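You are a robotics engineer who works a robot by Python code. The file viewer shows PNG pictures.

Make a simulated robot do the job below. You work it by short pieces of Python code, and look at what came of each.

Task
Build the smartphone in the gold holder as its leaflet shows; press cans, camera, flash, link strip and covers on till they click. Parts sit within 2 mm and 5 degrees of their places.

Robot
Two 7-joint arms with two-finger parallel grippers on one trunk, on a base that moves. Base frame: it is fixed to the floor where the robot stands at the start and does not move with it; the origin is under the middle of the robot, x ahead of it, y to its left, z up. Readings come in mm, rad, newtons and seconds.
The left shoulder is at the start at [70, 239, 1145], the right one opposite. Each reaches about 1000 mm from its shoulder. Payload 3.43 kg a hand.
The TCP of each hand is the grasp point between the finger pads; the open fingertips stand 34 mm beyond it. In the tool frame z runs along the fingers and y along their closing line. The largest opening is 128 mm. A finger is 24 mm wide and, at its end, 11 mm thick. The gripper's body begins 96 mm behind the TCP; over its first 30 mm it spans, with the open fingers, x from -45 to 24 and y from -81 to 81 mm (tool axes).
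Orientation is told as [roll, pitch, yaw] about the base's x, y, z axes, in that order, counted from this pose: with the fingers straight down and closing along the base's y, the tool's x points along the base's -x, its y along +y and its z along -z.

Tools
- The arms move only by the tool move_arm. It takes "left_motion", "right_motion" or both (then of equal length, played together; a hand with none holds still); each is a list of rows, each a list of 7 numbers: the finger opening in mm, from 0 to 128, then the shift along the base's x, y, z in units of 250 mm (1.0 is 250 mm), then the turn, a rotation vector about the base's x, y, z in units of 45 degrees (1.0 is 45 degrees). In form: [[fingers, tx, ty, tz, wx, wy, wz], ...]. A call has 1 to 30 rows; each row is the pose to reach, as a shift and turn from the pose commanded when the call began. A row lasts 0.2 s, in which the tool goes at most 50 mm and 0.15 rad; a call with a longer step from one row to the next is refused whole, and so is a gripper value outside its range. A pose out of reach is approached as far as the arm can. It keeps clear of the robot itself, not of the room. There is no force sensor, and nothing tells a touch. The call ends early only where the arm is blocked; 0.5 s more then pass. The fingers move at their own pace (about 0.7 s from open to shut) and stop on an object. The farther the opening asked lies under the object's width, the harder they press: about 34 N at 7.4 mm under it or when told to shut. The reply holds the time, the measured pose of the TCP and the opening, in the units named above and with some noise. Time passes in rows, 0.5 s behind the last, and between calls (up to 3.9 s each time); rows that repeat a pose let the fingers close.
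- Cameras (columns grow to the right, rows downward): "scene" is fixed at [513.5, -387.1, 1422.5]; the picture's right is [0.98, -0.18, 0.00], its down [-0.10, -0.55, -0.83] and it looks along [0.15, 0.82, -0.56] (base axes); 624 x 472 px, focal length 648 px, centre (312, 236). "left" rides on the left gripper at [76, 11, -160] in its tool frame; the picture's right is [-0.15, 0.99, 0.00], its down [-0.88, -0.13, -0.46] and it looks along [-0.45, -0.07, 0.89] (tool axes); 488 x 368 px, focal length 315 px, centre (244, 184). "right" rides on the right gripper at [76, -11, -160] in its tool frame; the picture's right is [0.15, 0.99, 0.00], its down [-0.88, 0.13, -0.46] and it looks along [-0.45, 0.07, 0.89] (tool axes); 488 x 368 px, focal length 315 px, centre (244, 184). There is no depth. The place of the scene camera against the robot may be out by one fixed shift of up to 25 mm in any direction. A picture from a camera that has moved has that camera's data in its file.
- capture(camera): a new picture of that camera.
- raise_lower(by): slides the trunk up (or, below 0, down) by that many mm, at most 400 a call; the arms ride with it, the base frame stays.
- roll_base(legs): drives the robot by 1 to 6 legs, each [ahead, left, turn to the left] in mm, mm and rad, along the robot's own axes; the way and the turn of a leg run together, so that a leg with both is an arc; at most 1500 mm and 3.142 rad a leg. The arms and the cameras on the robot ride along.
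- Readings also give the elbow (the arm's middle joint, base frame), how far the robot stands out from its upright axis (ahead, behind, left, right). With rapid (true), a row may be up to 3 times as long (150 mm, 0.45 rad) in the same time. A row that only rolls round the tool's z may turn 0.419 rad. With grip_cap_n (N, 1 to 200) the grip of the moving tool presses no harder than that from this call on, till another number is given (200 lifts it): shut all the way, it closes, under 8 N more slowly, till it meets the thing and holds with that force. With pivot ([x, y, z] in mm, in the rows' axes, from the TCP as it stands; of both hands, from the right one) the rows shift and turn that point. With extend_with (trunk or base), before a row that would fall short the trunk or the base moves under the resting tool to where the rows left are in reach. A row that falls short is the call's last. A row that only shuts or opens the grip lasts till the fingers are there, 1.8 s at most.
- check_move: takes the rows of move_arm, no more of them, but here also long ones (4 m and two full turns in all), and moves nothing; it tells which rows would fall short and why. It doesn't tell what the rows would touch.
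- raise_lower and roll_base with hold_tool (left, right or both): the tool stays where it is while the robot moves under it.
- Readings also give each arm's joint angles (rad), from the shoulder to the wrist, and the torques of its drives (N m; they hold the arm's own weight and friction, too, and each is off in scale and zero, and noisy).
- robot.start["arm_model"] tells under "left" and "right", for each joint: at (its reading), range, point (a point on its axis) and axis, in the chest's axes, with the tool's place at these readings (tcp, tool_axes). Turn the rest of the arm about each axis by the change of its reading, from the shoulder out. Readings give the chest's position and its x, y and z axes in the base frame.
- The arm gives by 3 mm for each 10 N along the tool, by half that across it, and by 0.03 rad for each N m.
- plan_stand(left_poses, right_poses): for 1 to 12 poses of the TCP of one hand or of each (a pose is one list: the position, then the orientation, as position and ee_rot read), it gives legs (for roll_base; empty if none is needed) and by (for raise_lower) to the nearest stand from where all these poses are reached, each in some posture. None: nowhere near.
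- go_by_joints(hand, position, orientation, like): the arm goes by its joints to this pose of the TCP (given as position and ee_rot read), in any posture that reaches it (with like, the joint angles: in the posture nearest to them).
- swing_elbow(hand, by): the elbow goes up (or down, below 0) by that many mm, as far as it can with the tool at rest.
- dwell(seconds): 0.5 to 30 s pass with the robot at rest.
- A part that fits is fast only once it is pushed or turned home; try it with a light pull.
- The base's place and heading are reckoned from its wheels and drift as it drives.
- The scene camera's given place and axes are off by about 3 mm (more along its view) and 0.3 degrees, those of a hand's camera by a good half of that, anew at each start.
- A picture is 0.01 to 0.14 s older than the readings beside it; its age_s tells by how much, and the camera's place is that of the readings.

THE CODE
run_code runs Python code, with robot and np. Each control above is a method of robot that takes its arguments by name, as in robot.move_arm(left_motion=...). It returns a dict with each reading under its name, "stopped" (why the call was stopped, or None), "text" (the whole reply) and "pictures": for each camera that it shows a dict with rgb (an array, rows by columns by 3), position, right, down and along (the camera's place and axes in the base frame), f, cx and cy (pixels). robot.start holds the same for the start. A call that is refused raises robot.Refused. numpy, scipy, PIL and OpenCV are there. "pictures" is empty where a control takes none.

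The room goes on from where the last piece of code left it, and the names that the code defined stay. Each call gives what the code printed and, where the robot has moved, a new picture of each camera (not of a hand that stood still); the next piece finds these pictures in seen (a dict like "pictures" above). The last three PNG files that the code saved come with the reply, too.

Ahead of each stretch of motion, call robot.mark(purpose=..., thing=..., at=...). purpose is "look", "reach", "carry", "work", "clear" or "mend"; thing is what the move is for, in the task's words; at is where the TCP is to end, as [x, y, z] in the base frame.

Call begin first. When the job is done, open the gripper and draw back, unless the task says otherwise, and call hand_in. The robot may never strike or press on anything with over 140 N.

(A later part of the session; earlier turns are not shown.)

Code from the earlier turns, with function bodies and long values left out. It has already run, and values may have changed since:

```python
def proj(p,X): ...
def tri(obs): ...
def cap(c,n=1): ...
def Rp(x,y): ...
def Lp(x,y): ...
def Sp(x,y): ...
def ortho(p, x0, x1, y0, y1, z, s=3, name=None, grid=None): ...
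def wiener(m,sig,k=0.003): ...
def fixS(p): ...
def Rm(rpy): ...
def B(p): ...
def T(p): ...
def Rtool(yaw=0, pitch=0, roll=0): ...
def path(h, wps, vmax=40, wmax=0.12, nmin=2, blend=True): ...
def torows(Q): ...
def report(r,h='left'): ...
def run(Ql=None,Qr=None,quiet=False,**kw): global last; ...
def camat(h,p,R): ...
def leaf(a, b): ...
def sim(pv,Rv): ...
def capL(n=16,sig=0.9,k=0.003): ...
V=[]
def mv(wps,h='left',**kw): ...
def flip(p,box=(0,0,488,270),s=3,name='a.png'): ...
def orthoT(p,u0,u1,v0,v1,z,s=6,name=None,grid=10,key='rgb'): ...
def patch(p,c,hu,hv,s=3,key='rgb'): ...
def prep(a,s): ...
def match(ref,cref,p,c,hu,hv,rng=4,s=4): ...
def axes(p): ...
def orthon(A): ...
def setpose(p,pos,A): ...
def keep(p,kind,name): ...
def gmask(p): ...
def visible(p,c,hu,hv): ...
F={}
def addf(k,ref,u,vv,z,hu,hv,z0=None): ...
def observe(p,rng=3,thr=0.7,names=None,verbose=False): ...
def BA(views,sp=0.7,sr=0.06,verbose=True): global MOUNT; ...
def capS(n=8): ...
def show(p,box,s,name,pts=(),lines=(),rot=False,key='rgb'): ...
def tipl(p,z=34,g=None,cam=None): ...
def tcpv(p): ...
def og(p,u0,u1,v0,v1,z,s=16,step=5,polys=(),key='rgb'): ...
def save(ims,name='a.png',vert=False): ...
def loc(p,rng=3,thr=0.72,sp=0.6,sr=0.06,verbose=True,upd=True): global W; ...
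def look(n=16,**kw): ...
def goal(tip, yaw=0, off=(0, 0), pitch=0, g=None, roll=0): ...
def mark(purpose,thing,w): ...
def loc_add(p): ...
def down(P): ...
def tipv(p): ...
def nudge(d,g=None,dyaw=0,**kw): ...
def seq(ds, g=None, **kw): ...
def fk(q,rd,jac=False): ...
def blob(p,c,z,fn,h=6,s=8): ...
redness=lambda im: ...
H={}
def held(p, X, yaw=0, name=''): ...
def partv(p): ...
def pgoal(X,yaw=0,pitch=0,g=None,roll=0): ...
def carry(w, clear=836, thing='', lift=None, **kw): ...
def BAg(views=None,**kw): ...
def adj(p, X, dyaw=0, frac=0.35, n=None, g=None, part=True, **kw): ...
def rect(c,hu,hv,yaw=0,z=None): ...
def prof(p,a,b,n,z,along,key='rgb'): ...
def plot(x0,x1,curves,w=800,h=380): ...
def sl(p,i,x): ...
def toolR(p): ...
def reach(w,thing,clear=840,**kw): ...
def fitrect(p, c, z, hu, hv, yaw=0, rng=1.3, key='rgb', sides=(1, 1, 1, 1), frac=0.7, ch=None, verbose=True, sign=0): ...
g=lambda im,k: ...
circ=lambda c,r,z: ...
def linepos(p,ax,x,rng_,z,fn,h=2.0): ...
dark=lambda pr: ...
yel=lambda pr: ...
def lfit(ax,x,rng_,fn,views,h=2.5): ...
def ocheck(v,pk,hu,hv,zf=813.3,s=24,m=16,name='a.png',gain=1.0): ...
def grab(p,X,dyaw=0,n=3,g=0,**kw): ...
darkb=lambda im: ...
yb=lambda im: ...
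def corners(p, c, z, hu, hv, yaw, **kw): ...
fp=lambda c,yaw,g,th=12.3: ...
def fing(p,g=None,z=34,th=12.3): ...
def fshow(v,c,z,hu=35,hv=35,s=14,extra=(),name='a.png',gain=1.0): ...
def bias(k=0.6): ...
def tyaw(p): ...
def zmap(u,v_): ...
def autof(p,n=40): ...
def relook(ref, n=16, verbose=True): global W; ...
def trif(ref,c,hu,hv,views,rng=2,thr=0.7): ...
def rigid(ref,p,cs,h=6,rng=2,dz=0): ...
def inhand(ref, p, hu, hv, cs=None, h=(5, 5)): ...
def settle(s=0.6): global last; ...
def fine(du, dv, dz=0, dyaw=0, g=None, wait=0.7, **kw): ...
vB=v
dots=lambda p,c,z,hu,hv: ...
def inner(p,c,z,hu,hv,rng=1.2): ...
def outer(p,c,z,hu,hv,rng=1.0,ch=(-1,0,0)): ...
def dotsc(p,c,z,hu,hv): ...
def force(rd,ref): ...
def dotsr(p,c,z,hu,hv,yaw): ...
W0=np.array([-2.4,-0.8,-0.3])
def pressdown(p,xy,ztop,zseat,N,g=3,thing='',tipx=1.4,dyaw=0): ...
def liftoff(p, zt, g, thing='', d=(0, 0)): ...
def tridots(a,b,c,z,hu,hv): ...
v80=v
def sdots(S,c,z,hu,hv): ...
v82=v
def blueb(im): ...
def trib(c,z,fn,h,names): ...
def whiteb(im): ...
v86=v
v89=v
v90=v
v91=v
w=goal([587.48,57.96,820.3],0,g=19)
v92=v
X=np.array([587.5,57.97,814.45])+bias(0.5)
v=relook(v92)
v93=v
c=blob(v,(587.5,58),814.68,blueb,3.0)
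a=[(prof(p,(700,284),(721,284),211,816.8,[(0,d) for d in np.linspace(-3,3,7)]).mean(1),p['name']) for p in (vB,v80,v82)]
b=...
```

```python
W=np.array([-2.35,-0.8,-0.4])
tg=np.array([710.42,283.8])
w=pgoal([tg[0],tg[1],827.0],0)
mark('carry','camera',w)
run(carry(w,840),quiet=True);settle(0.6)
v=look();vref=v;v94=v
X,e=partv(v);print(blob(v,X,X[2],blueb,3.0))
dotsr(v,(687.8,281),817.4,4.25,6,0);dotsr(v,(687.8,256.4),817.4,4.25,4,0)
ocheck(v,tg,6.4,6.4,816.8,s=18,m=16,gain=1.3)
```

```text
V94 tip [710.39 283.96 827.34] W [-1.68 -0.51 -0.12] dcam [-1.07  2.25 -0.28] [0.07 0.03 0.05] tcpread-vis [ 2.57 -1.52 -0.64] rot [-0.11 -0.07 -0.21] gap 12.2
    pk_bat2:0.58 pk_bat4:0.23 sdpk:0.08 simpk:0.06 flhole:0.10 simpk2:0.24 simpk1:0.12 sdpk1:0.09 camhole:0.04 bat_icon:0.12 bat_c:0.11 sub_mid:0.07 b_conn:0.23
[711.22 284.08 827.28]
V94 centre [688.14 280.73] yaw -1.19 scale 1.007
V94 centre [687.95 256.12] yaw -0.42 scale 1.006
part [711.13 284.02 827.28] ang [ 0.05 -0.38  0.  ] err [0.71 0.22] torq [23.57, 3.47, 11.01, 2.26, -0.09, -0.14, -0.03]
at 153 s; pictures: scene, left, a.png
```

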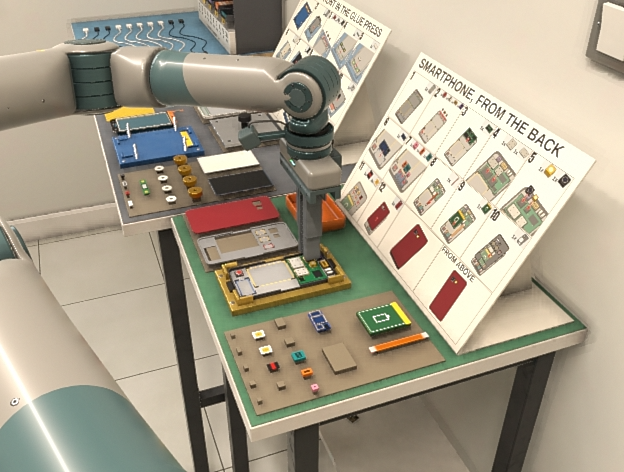

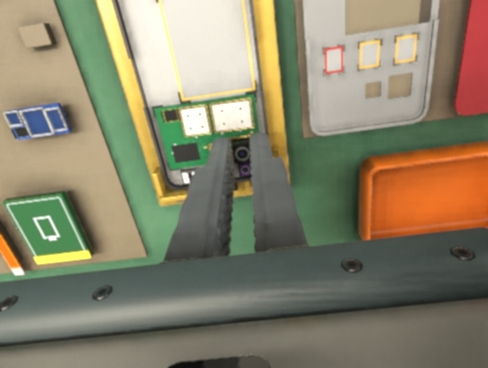

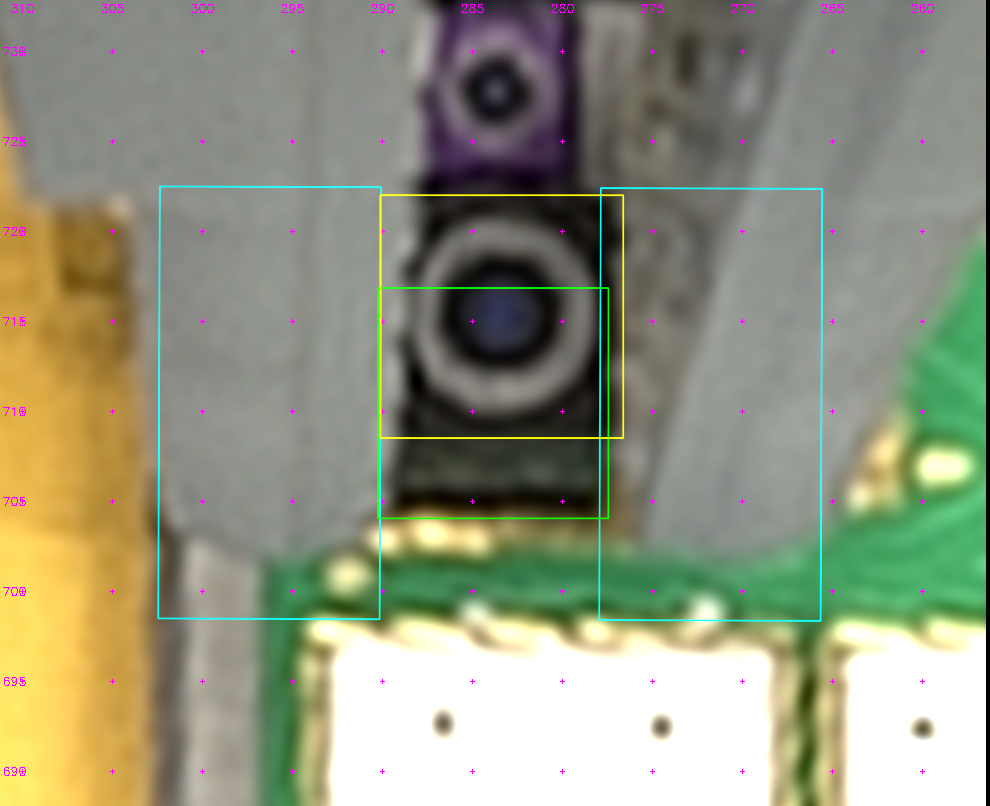

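```python
for p in (v86,v89,v90,v91,v94):
    dotsr(p,(687.8,281),817.4,4.25,6,0);dotsr(p,(687.8,256.4),817.4,4.25,4,0)
for cc,hu,hv in [((728,283.7,817.4),4,3.5),((673.5,250,813.4),4,5),((673.5,297,813.4),4,4),((681.8,239.75,816),5,5),((709,246,816),7,6),((700.5,290,815.4),2,3)]:
    print(cc,[(p['name'],q and (round(q[1],2),q[2][:2].round(2).tolist())) for p in (v80,v86,v91,v94) for q in [match(vB,np.array(cc),p,np.array(cc),hu,hv,2)]])
```

```text
V86 centre [687.77 281.1 ] yaw -0.87 scale 1.012
V86 centre [687.72 256.44] yaw -0.19 scale 1.007
V89 centre [688.13 280.83] yaw -1.27 scale 1.007
V89 centre [687.97 256.21] yaw -0.02 scale 1.006
V90 centre [688.02 280.81] yaw -1.25 scale 1.007
V90 centre [687.89 256.18] yaw -0.33 scale 1.004
V91 centre [688.07 280.82] yaw -1.50 scale 1.009
V91 centre [687.95 256.16] yaw -0.31 scale 1.001
V94 centre [688.14 280.73] yaw -1.19 scale 1.007
V94 centre [687.95 256.12] yaw -0.42 scale 1.006
(728, 283.7, 817.4) [('V80', (0.96, [0.04, 0.03])), ('V86', None), ('V91', None), ('V94', (0.81, [-0.06, 0.02]))]
(673.5, 250, 813.4) [('V80', (0.98, [0.01, -0.09])), ('V86', (0.98, [-0.04, 0.03])), ('V91', (0.98, [-0.04, 0.03])), ('V94', (0.98, [-0.05, 0.02]))]
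(673.5, 297, 813.4) [('V80', (0.98, [-0.01, -0.11])), ('V86', (0.98, [-0.02, -0.02])), ('V91', (0.98, [-0.05, 0.0])), ('V94', (0.98, [-0.03, 0.05]))]
(681.8, 239.75, 816) [('V80', (0.93, [0.22, 0.19])), ('V86', (0.86, [0.03, 0.16])), ('V91', (0.93, [0.2, -0.18])), ('V94', (0.84, [0.14, -0.05]))]
(709, 246, 816) [('V80', None), ('V86', None), ('V91', None), ('V94', (0.92, [0.15, -0.09]))]
(700.5, 290, 815.4) [('V80', (0.9, [-0.08, 0.15])), ('V86', (0.88, [-0.55, 0.25])), ('V91', (0.85, [-0.11, -0.22])), ('V94', (0.89, [-0.09, -0.1]))]
at 153 s; pictures: none, as the robot has not moved
```

```python
tg=np.array([710.62,283.5]);H['pc']=axes(v).T@(B([711.18,284.05,827.28])-v['position'])
X=np.r_[tg,822.5]+bias(0.5)
adj(v,X,0);settle(0.6)
v=relook(vref);v95=v
ocheck(v,tg,6.4,6.4,816.8,s=18,m=16,gain=1.3)
```

```text
V95 tip [709.86 283.46 822.92] W [-2.01 -0.63  0.15] n 38 med err 0.10 gap 12.2 torq [23.56, 3.77, 10.75, 2.29, -0.11, -0.12, -0.07]
part [710.65 283.55 822.86] ang [ 0.09 -0.38 -0.  ] err [0.03 0.05] torq [23.56, 3.77, 10.75, 2.29, -0.11, -0.12, -0.07]
at 154 s; pictures: scene, left, a.png
```

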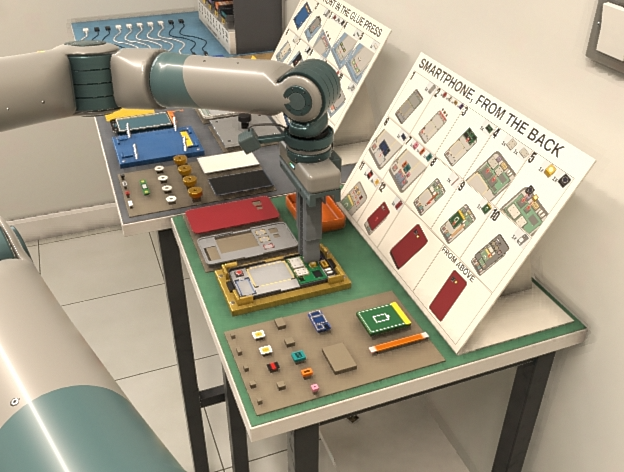

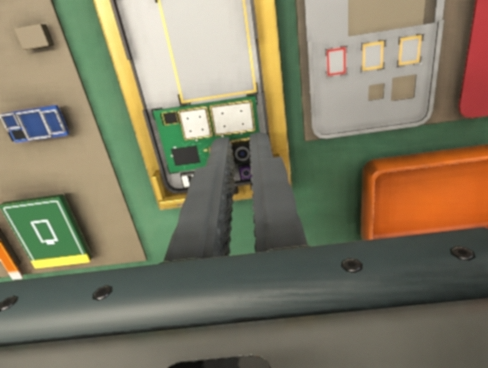

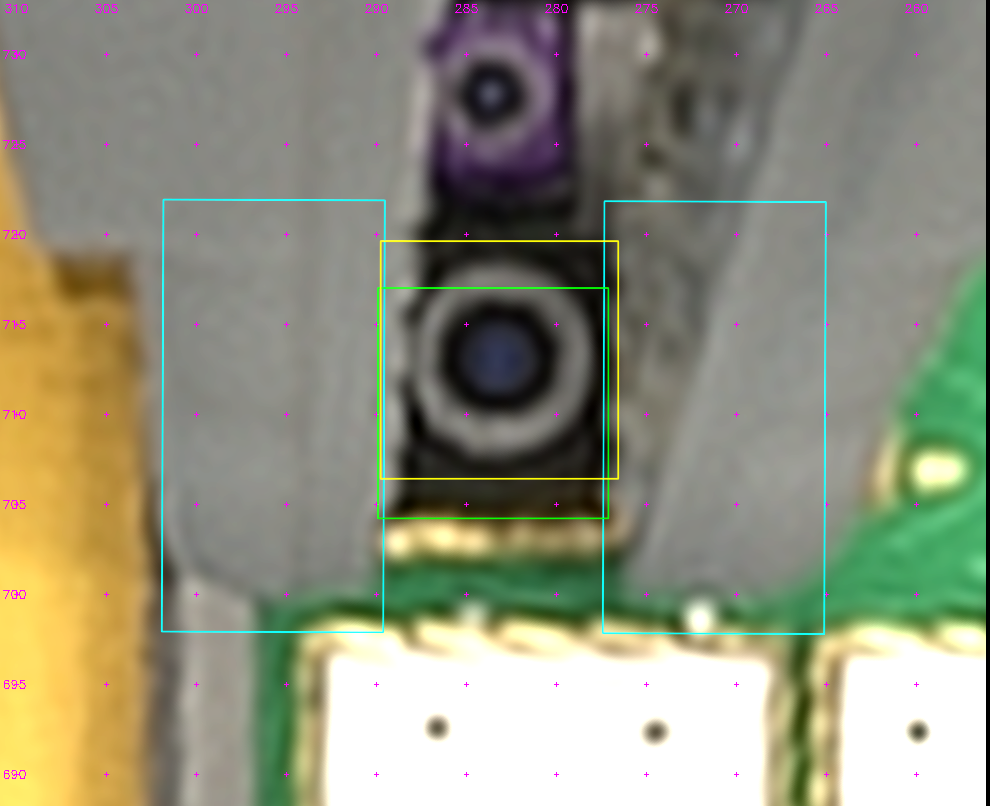

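```python
seq([[0,0,0,16]]);settle(0.5)
v=relook(vref);v96=v
for z in (822.8,822.2): print(blob(v,tg,z,blueb,3.0))
ocheck(v,tg,6.4,6.4,822.2,s=18,m=16,gain=1.3)
```

```text
V96 tip [709.65 283.64 822.42] W [-2.17 -0.42 -0.34] n 38 med err 0.10 gap 16.5 torq [23.9, 3.3, 10.97, 2.22, -0.09, -0.11, -0.05]
[710.75 283.63 822.8 ]
[710.98 283.59 822.2 ]
part [710.43 283.73 822.37] ang [ 0.03 -0.3   0.  ] err [-0.19  0.23] torq [23.9, 3.3, 10.97, 2.22, -0.09, -0.11, -0.05]
at 155 s; pictures: scene, left, a.png
```

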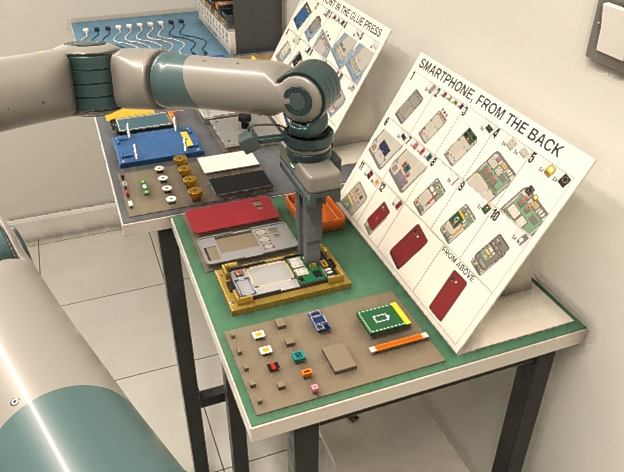

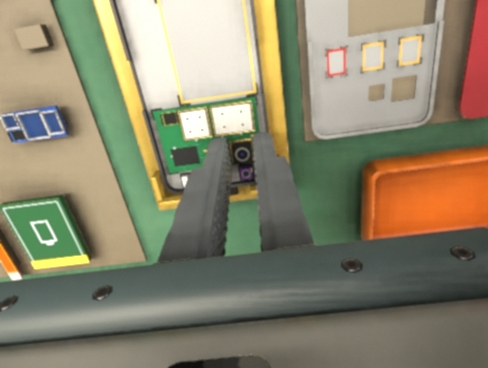

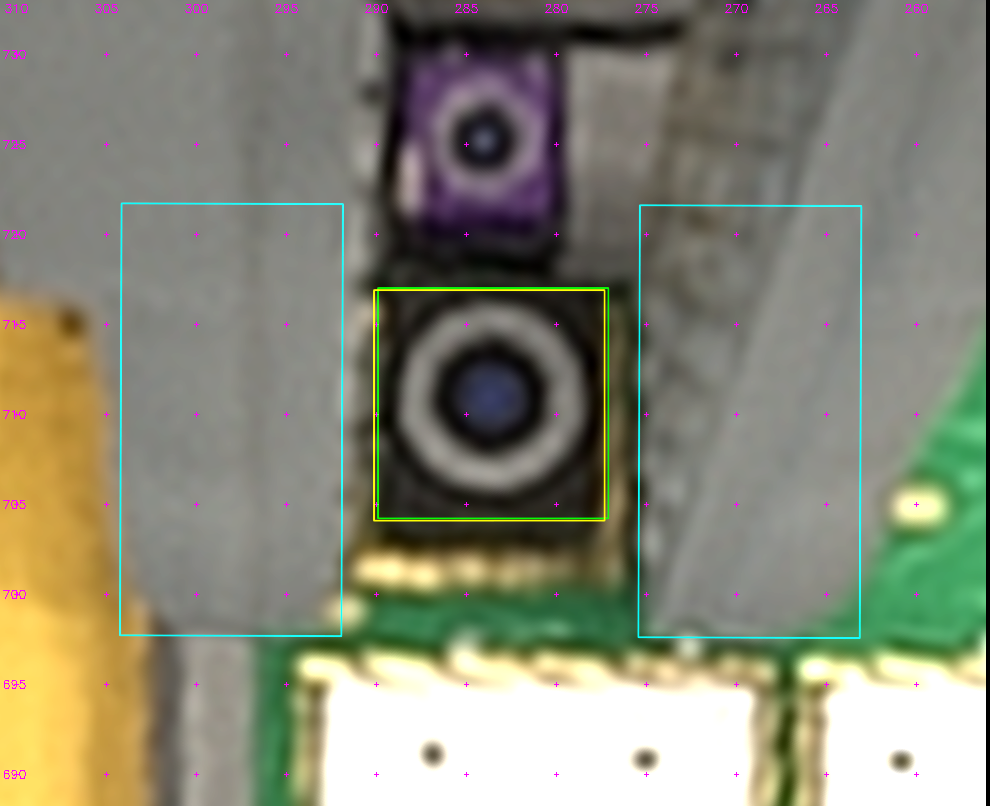

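```python
free=v96['rd'];H.clear()
pressdown(v96,(710.5,283.6),823.0,820.6,16,g=3,thing='camera')
v=relook(vref);v97=v
print(force(v['rd'],free))
```

```text
V97 tip [710.  283.4 822.3] W [-2.75 -0.59  7.76] n 38 med err 0.10 gap 2.9 torq [15.77, 1.83, 5.43, 1.4, -0.1, 0.36, -0.05]
[-1.4   1.11 15.48]
at 158 s; pictures: scene, left
```

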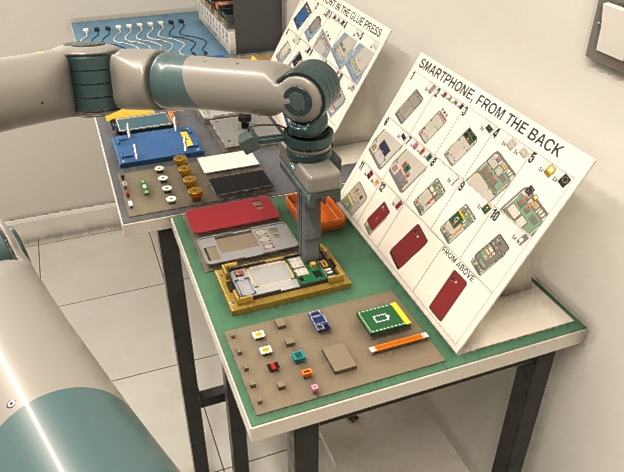

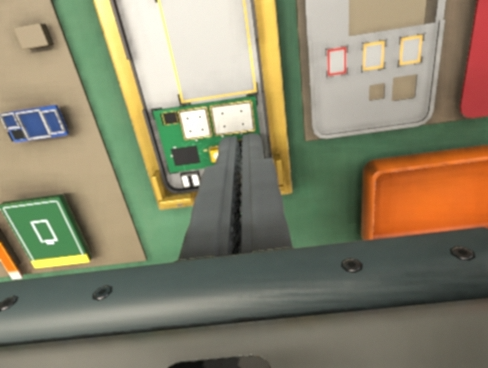

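```python
vv={p['name']:p for p in (V.values() if isinstance(V,dict) else V) if p is not None and 'name' in p and p.get('kind')!='S'}
def seers(c,hu=5,hv=5): print([(k,)+tuple(int(x) for x in np.round(T(p['position']))) for k,p in vv.items() if visible(p,np.array(c,float),hu,hv)])
seers((674,149,812),10,19)
seers((598,255,813.3),10,19)
```

```text
[('V5', 515, 130, 1011), ('V6', 517, 132, 1008), ('V24', 646, 257, 1019), ('V25', 646, 256, 1013), ('V26', 646, 257, 1013), ('V32', 642, 106, 1013), ('V33', 642, 108, 1004), ('V44', 625, 276, 1019), ('V45', 625, 277, 1013), ('V46', 625, 276, 1014), ('V47', 625, 276, 1014), ('V48', 625, 276, 1014), ('V49', 625, 276, 1014), ('V50', 625, 276, 1014), ('V51', 624, 276, 1013), ('V52', 624, 276, 1013), ('V53', 624, 276, 1014), ('V54', 624, 277, 1013), ('V55', 624, 277, 1013), ('V56', 623, 276, 1013), ('V57', 623, 277, 1013), ('V58', 623, 276, 1013), ('V62', 615, 270, 1020), ('V63', 613, 269, 1013), ('V64', 613, 269, 1014), ('V65', 613, 267, 1013), ('V66', 614, 268, 1013), ('V67', 614, 268, 1013), ('V69', 611, 232, 1020), ('V70', 610, 232, 1012), ('V71', 612, 269, 1016), ('V72', 612, 270, 1013), ('V73', 613, 270, 1013), ('V74', 613, 268, 1012), ('V75', 613, 269, 1022), ('V78', 613, 295, 1018), ('V79', 614, 295, 1014), ('V80', 614, 295, 1014), ('V81', 613, 293, 1012), ('V82', 614, 294, 1020), ('V86', 635, 279, 1019), ('V87', 635, 279, 1015), ('V88', 635, 279, 1014), ('V89', 635, 280, 1014), ('V90', 635, 281, 1015), ('V91', 636, 281, 1021), ('V94', 635, 297, 1021)]
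[('V3', 572, 209, 1042), ('V27', 473, 180, 1012), ('V28', 474, 181, 1006), ('V35', 713, 191, 1020), ('V36', 716, 191, 1014), ('V37', 716, 191, 1013), ('V38', 716, 191, 1013), ('V39', 715, 191, 1015), ('V40', 716, 191, 1014), ('V41', 716, 191, 1014), ('V59', 549, 140, 1010), ('V60', 549, 140, 1010), ('V61', 549, 140, 1005), ('V68', 549, 182, 1010), ('V76', 549, 180, 1012), ('V77', 550, 181, 1005)]
at 158 s; pictures: none, as the robot has not moved
```

```python
save([np.hstack([og(vv[k],658,692,122,176,811.2,12) for k in ks]) for ks in (['V33','V5'],['V70','V42'])],'a.png',True)
save([np.hstack([og(vv[k],578,616,218,298,813.3,9) for k in ks]) for ks in (['V3','V36'],['V76','V29'])],'b.png',True)
print([(k,T(vv[k]['position']).round()) for k in ['V29','V30','V31','V42','V9']])
```

```text
[('V29', array([ 645.,  297., 1019.])), ('V30', array([ 645.,  296., 1013.])), ('V31', array([ 646.,  296., 1013.])), ('V42', array([ 598.,   93., 1013.])), ('V9', array([ 559.,  349., 1019.]))]
at 158 s; pictures: a.png, b.png
```

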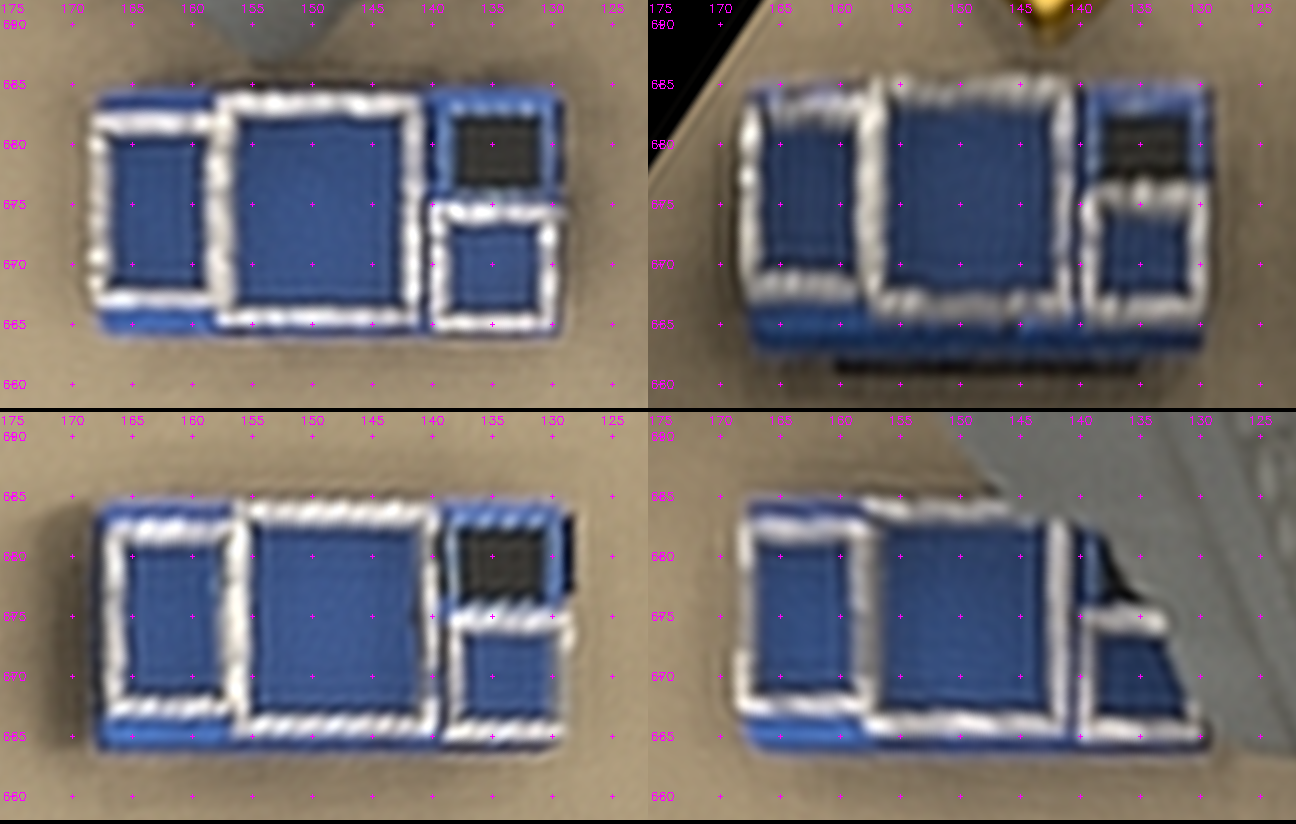

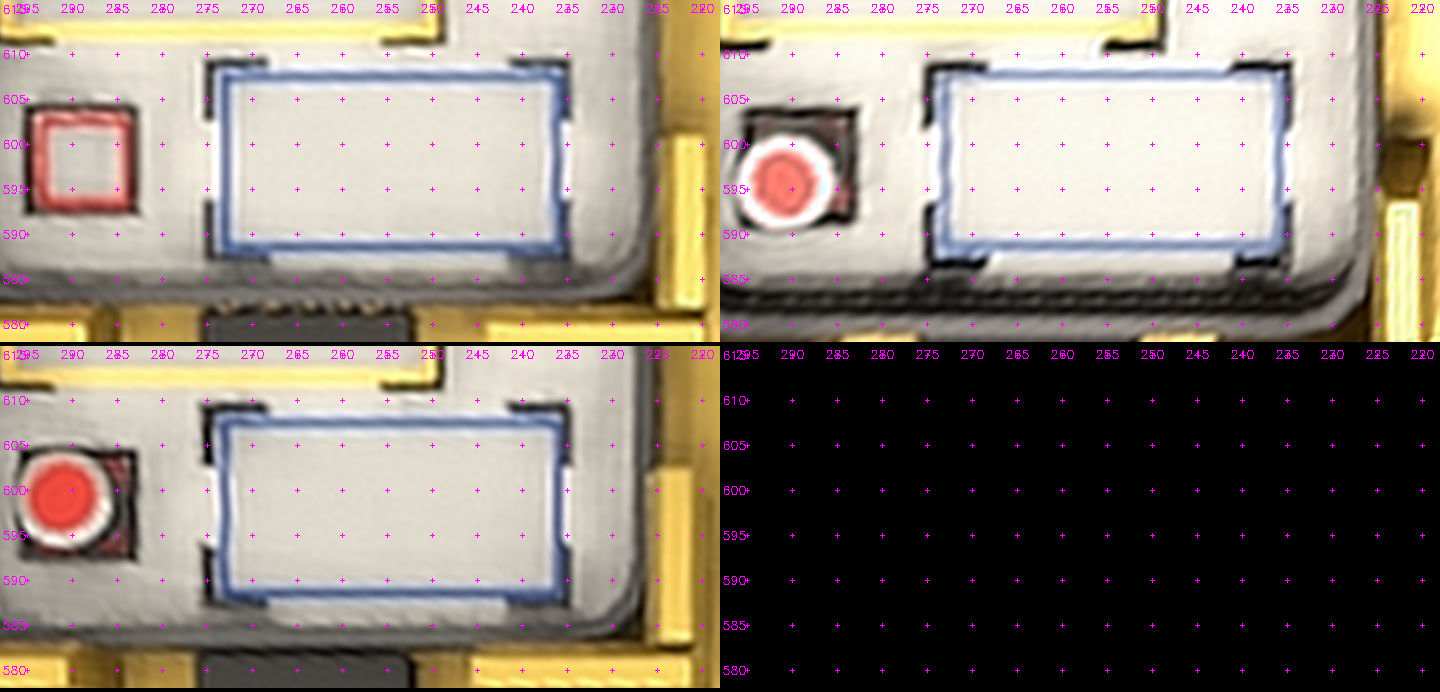

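```python
liftoff(v,828,26,'camera')
v=relook(vref);v98=v
for z in (822.8,821.1): print(blob(v,tg,z,blueb,3.0))
dotsr(v,(687.8,281),817.4,4.25,6,0);dotsr(v,(687.8,256.4),817.4,4.25,4,0)
save([np.clip(og(p,696,724,268,298,821.1,20)*1.3,0,255).astype(np.uint8) for p in (v96,v98)])
```

```text
V98 tip [710.87 283.36 827.78] W [-1.74 -0.58 -0.52] n 40 med err 0.08 gap 25.5 torq [24.03, 2.91, 10.82, 2.32, -0.1, -0.11, -0.05]
[710.12 283.56 822.8 ]
[710.75 283.44 821.1 ]
V98 centre [688.18 280.71] yaw -1.26 scale 1.005
V98 centre [688.   256.05] yaw -0.85 scale 1.000
at 160 s; pictures: scene, left, a.png
```

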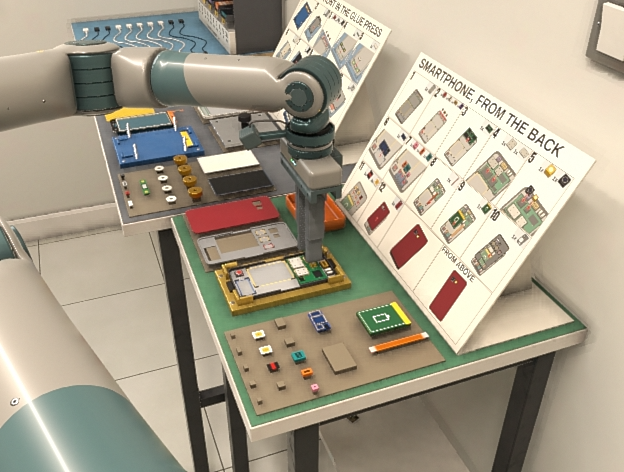

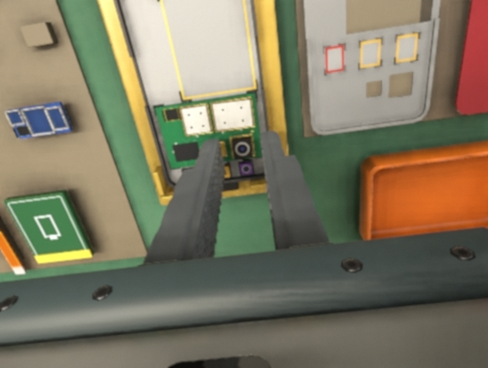

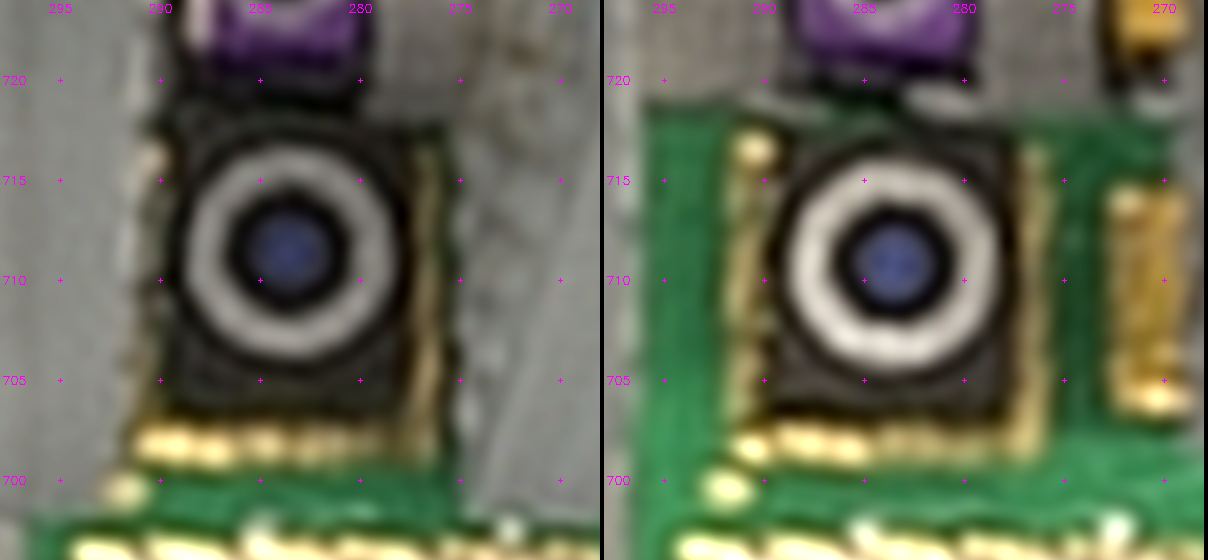

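```python
W0_0=W0.copy();W0_90=np.array([-4.5,-0.7,0.2])
W0=W0_90.copy();W=W0.copy()
w=goal([674.4,148.8,819.0],90,off=(3,0),g=26)
reach(w,'sub board',840);settle(0.7)
v=look();v99=v;vpre=v
fshow(v,(674.4,148.8),811.2,28,28,16)
print(tyaw(v))
```

```text
V99 tip [674.23 150.89 818.71] W [-4.62 -1.62 -0.09] dcam [-1.7   0.45  0.21] [0.   0.04 0.04] tcpread-vis [ 1.71 -0.14  0.29] rot [0.01 0.09 0.03] gap 25.5
    sim1:0.00 sim2:0.10 sd:1.55 teal:0.24 stripEnd:0.20 matNL:0.11 bat_icon:0.11 bat_c:0.11 sub_mid:0.20
90.03346565641354
at 166 s; pictures: scene, left, a.png
```

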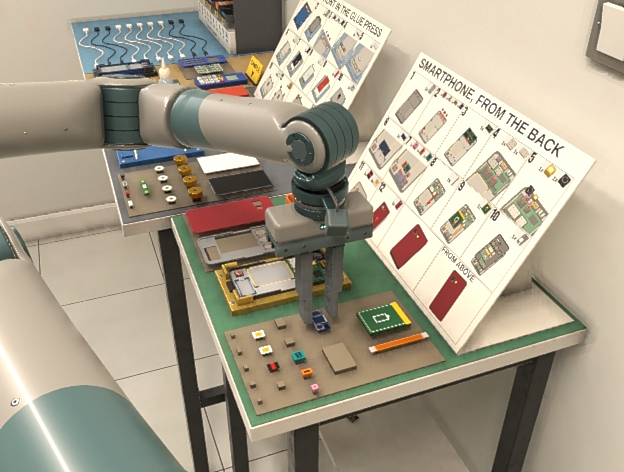

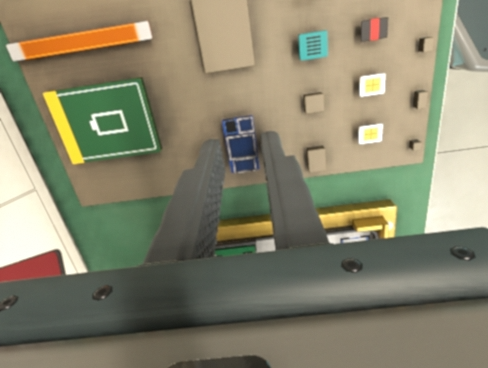

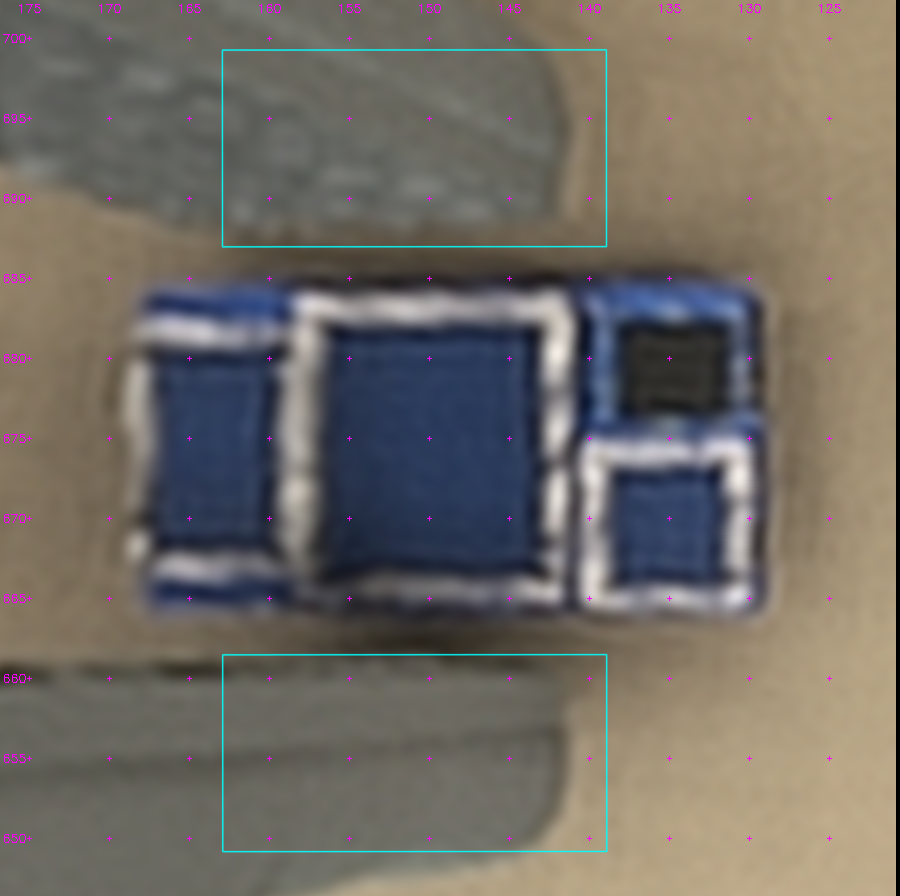

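```python
vv['V99']=v99
def plt2(items,a0,a1,axis,z,offs,ch=None,w=1200,h=330):
    cur=[]
    for k,c in items:
        p=vv[k] if isinstance(k,str) else k
        n=int((a1-a0)*10)+1
        pr=prof(p,(a0,c),(a1,c),n,z,[(0,d) for d in offs]) if axis=='U' else prof(p,(c,a0),(c,a1),n,z,[(d,0) for d in offs])
        cur.append((pr.mean(1) if ch is None else pr@np.array(ch[:3])+ch[3],p['name']))
    return plot(a0,a1,cur,w,h)
ks=['V99','V33','V70','V86']
save([plt2([(k,670) for k in ks],125,173,'V',812.7,np.linspace(-1.5,1.5,5)),
      plt2([(k,683.4) for k in ks],125,173,'V',811.1,[-0.3,0,0.3],ch=(-2,0,2,128)),
      plt2([(k,149) for k in ks],660,690,'U',812.7,np.linspace(-4,4,9))],'a.png',True)
ks=['V3','V76','V68','V36']
save([plt2([(k,598.2) for k in ks],230,280,'V',813.3,np.linspace(-2.5,2.5,5),ch=(1,0,0,0)),
      plt2([(k,254.5) for k in ks],583,613,'U',813.3,np.linspace(-9,9,9),ch=(1,0,0,0))],'b.png',True)
```

```text
at 166 s; pictures: a.png, b.png
```

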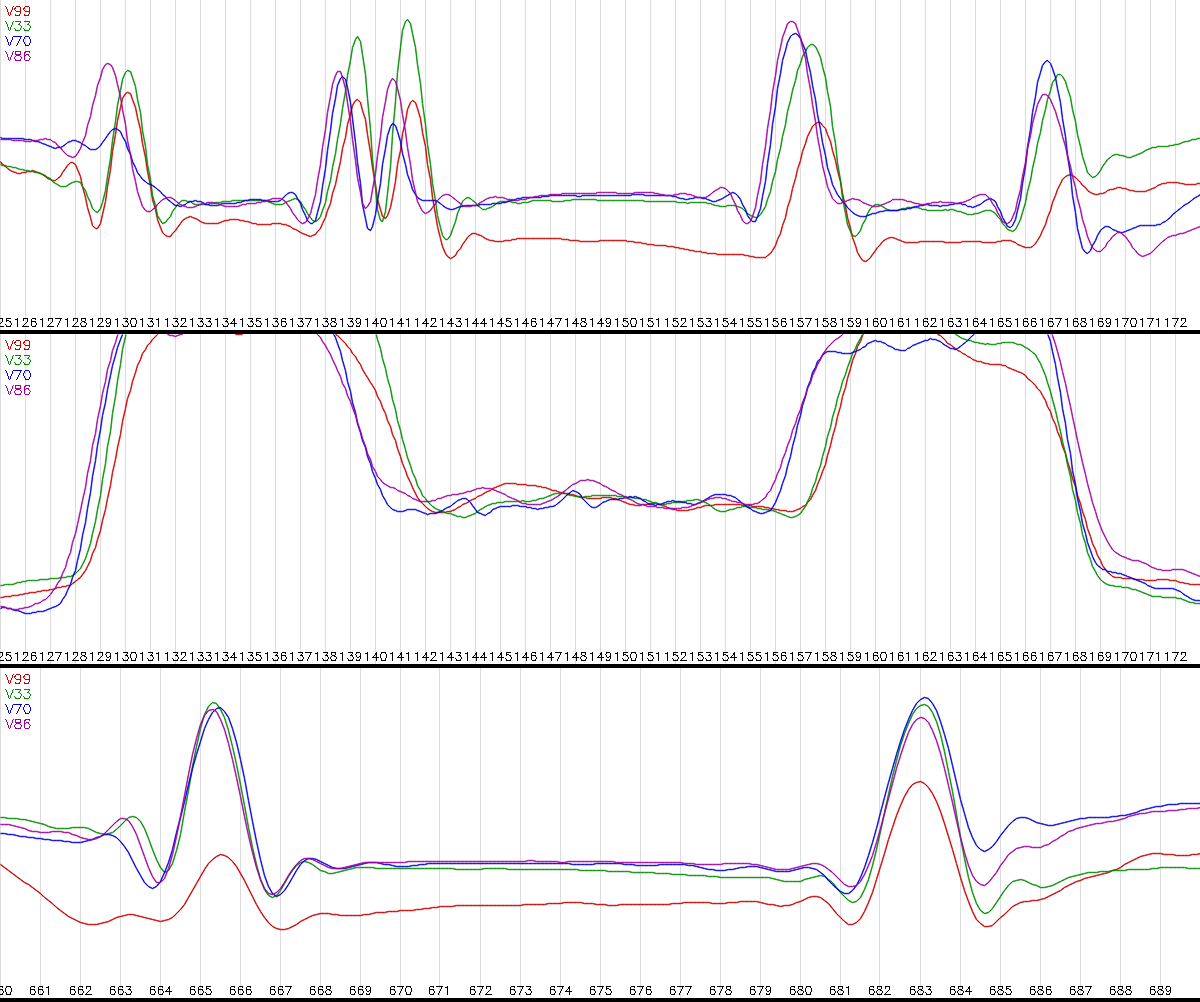

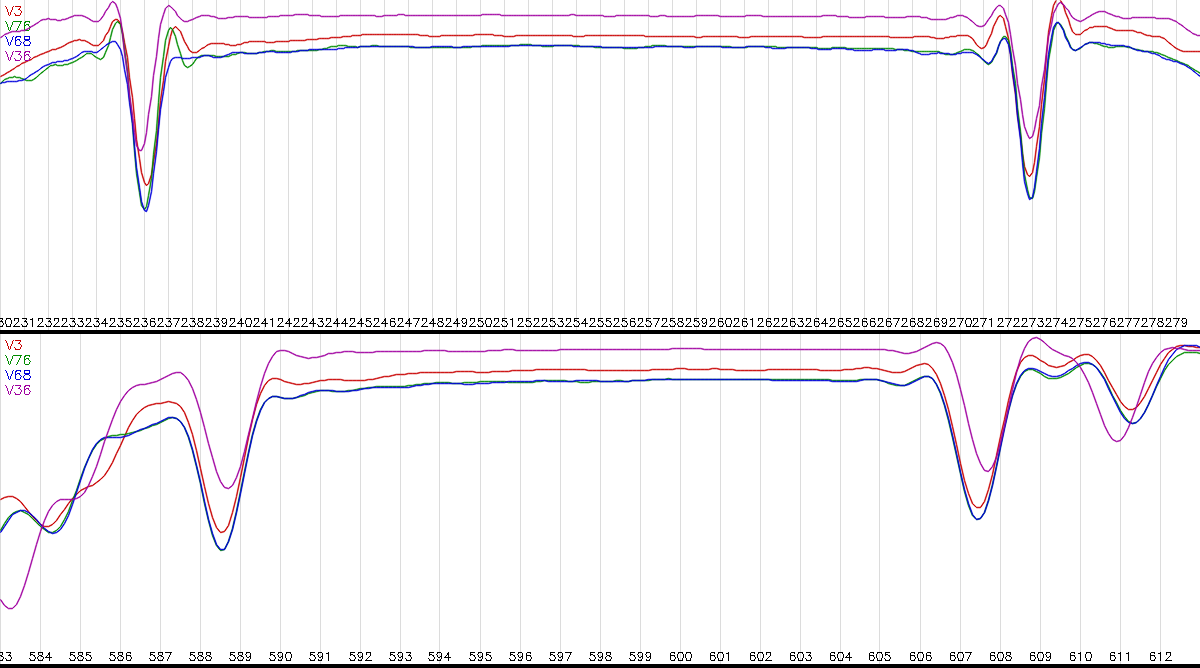

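```python
X=np.array([674.15,151.5,811.6])+bias(0.5)
robot.mark(purpose='reach',thing='sub board',at=B(X+[0,0,34]).tolist())
r=grab(v,X,0,4,grip_cap_n=12);settle(0.6)
F['sub_mid']['alive']=False
v=relook(v99);v100=v
f_,th=rigid(v99,v,[(669.5,134.5,812.8),(679,134.5,812.8),(674,141,812.8),(674,157.5,812.8),(674,165,812.8)],3.5,2)
print(f_((674.15,148.5)))
save([np.clip(og(p,655,693,122,175,812.7,14)*1.2,0,255).astype(np.uint8) for p in (v99,v100)])
```

```text
V100 tip [673.96 150.67 810.21] W [-4.59 -1.92 -1.34] n 36 med err 0.08 gap 19.3 torq [25.07, 3.14, 10.83, 3.11, -0.1, -0.1, -0.06]
n 5 rot -0.01 shift [-0.07  0.55] scale 1.0077 res 1.14
[674.08 149.05]
at 169 s; pictures: scene, left, a.png
```

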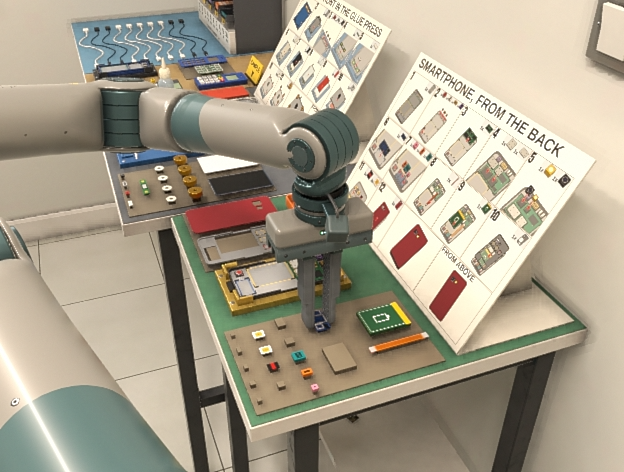

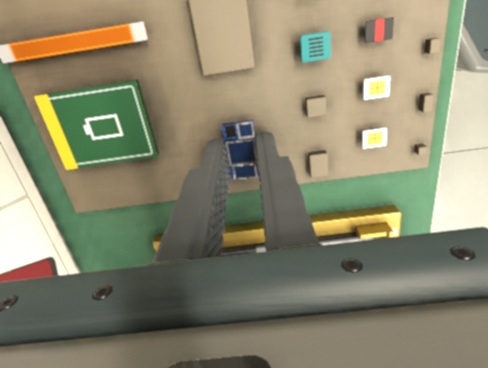

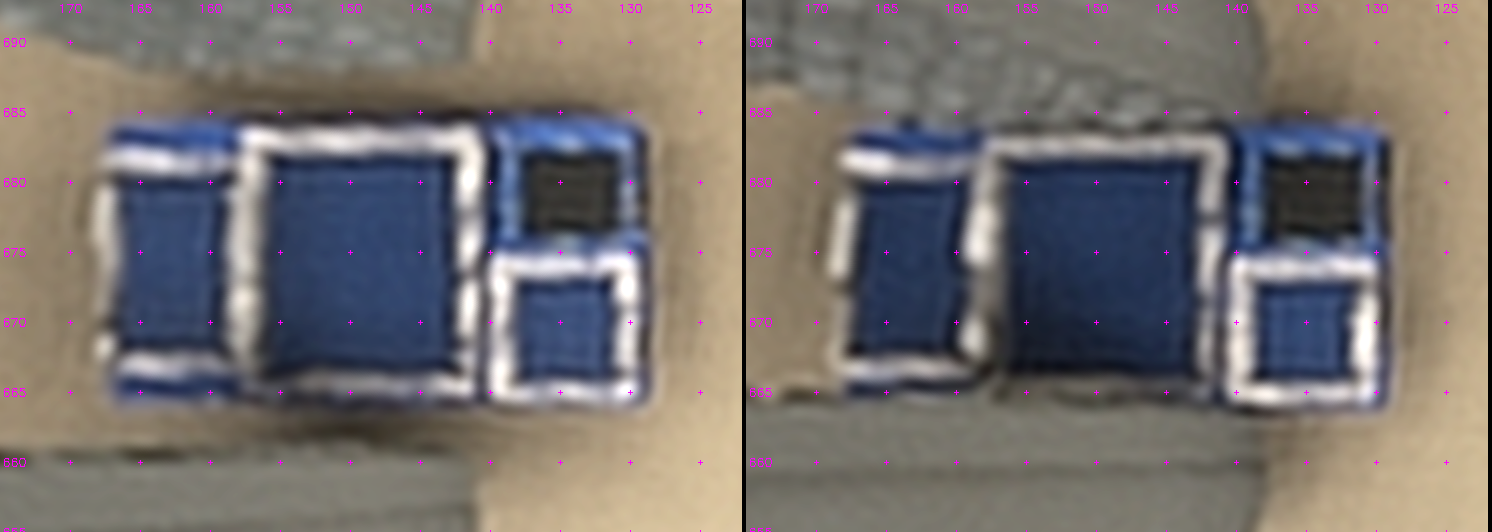

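```python
def peak(p,c,axis,z,offs,rng=1.2,sg=1,ch=None):
    a=np.array(c[:2],float);e=np.array([1.,0]) if axis=='U' else np.array([0,1.]);t=e[::-1]
    n=int(rng*40)+1;pr=prof(p,a-e*rng,a+e*rng,n,z,[t*d for d in offs]);y=sg*(pr.mean(1) if ch is None else pr@np.array(ch))
    y=y-y.min();w_=np.clip(y-0.5*y.max(),0,None);x=np.linspace(-rng,rng,n)
    return a@e+(w_*x).sum()/w_.sum()
def subwalls(p,c,z):
    o=np.linspace(-2,2,5)
    pv=[peak(p,(c[0]-4.6,c[1]+d),'V',z,o,r) for d,r in((-18.6,1.3),(-9.45,1.0),(-7.4,1.0))]+[peak(p,(c[0],c[1]+d),'V',z,o*2,1.4) for d in(8.7,18.6)]
    pu=[peak(p,(c[0]+d,c[1]+dv),'U',z,o) for d,dv in((-9.2,-14),(0,-14),(-7.4,14),(7.4,14),(8.85,0))]
    print(p['name'],'V',np.round(pv,2),'U',np.round(pu,2));return np.array(pv),np.array(pu)
a1=subwalls(v99,(674.15,148.7),813.0);a2=subwalls(v100,(674.1,149.1),813.0)
print(a2[0]-a1[0],a2[1]-a1[1])
a3=subwalls(vv['V33'],(674.15,148.6),813.0);a3=subwalls(vv['V70'],(674.15,148.3),813.0)
```

```text
V99 V [130.07 139.14 141.41 157.51 167.55] U [664.95 674.01 666.87 681.42 682.91]
V100 V [130.62 139.63 141.96 158.14 168.18] U [664.84 673.9  666.66 681.1  682.58]
[0.55 0.5  0.54 0.62 0.63] [-0.11 -0.12 -0.21 -0.32 -0.33]
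V33 V [130.09 139.19 141.28 157.41 167.25] U [664.85 673.98 666.79 681.44 683.05]
V70 V [129.57 138.82 140.87 156.88 166.96] U [664.89 674.06 666.8  681.51 683.  ]
at 169 s; pictures: none, as the robot has not moved
```

```python
held(v,[674.0,149.12,813.6],0.1,'sub');H['size']=(10,19)
W=np.array([-4.5,-1.0,-0.2])
tg=np.array([598.08,254.5])
w=pgoal([tg[0],tg[1],829.0],89.9)
mark('carry','sub board',w)
run(carry(w,840),quiet=True);settle(0.7)
v=look();vref=v;v101=v
X,e=partv(v);subwalls(v,X,X[2]-0.6)
ocheck(v,tg,10,19,813.3,s=13,m=20,gain=1.0)
```

```text
in hand at [ 1.56 -0.02 30.61]
no features
V101 tip [601.45 255.25 825.45] W [-0.93 -1.83 -0.36] dcam [ 0.36 -0.35  0.06] [-0.01 -0.01 -0.02] tcpread-vis [-1.8  -0.68 -0.25] rot [ 0.04  0.32 -0.03] gap 19.3
V101 V [235.16 244.21 246.49 262.72 272.73] U [592.27 601.33 594.16 608.64 610.08]
part [601.48 253.69 828.84] ang [ 0.14 -0.04 -0.05] err [ 3.4  -0.81] torq [19.76, 5.95, 10.76, 2.42, -0.1, -0.1, -0.06]
at 171 s; pictures: scene, left, a.png
```

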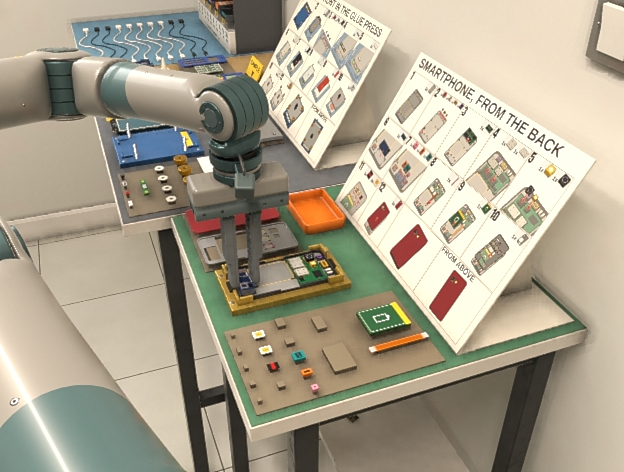

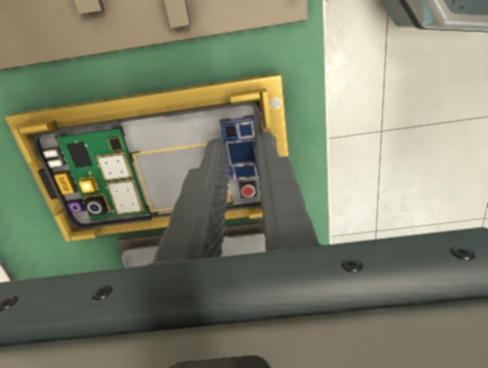

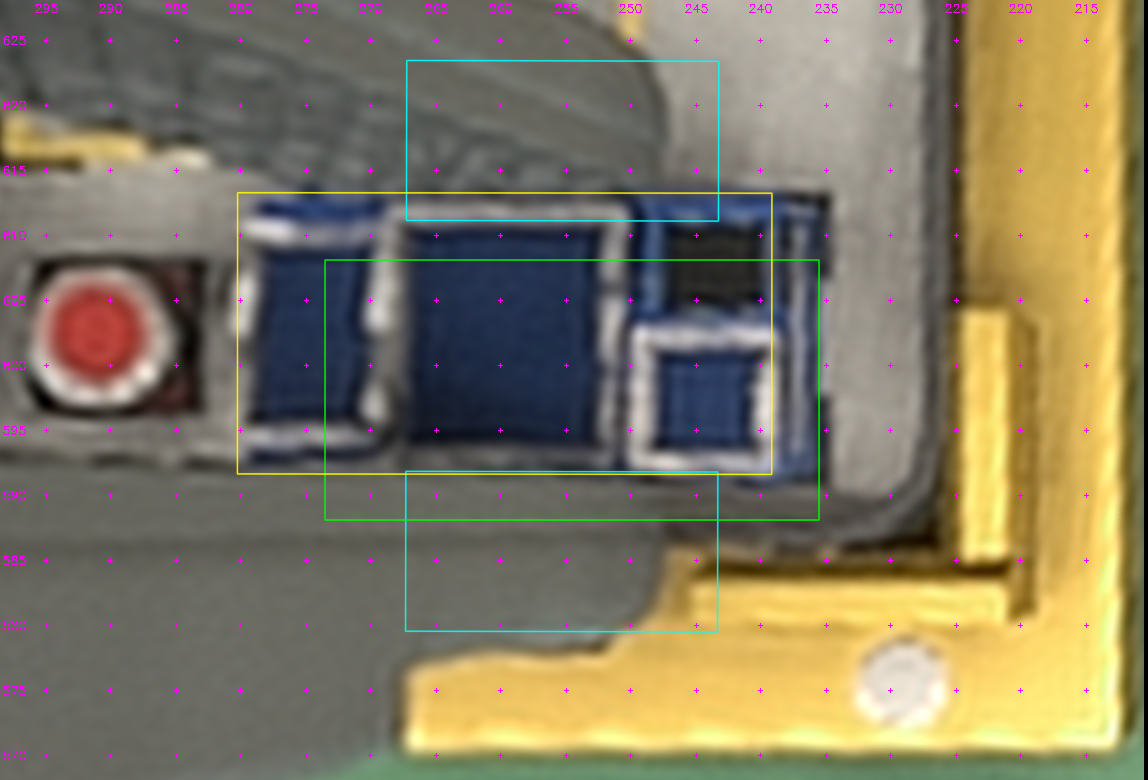

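```python
for k in ['b_cam','b_fl']: F[k]['alive']=False
v101['d']=np.r_[B([-3.3,0,0]),0,0,0]
loc(v101,rng=4,sp=2.5)
print(v101['tcp'],v101['pos0'],v100['tcp'],v100['pos0'])
ocheck(v101,tg,10,19,813.3,s=13,m=20,gain=1.0)
flip(v101,name='b.png')
```

```text
V101 tip [597.49 255.56 824.97] W [-4.89 -1.54 -0.84] dcam [-3.49 -0.11 -0.44] [ 0.   -0.02  0.06] tcpread-vis [ 2.16 -0.97  0.23] rot [0.06 0.31 0.05] gap 19.3
    pk_bat2:0.20 matNL:0.06 screwR:0.41 b_chip:0.13 b_conn:0.42 p_purple:0.14 p_white:0.14
[543.4 359.6 859.2] [ 546.8  285.  1019.4] [637.6 272.2 844.6] [ 639.8  195.4 1004.5]
part [597.52 253.99 828.36] ang [ 0.15 -0.04  0.03] err [-0.56 -0.51] torq [19.76, 5.95, 10.76, 2.42, -0.1, -0.1, -0.06]
at 171 s; pictures: a.png, b.png
```

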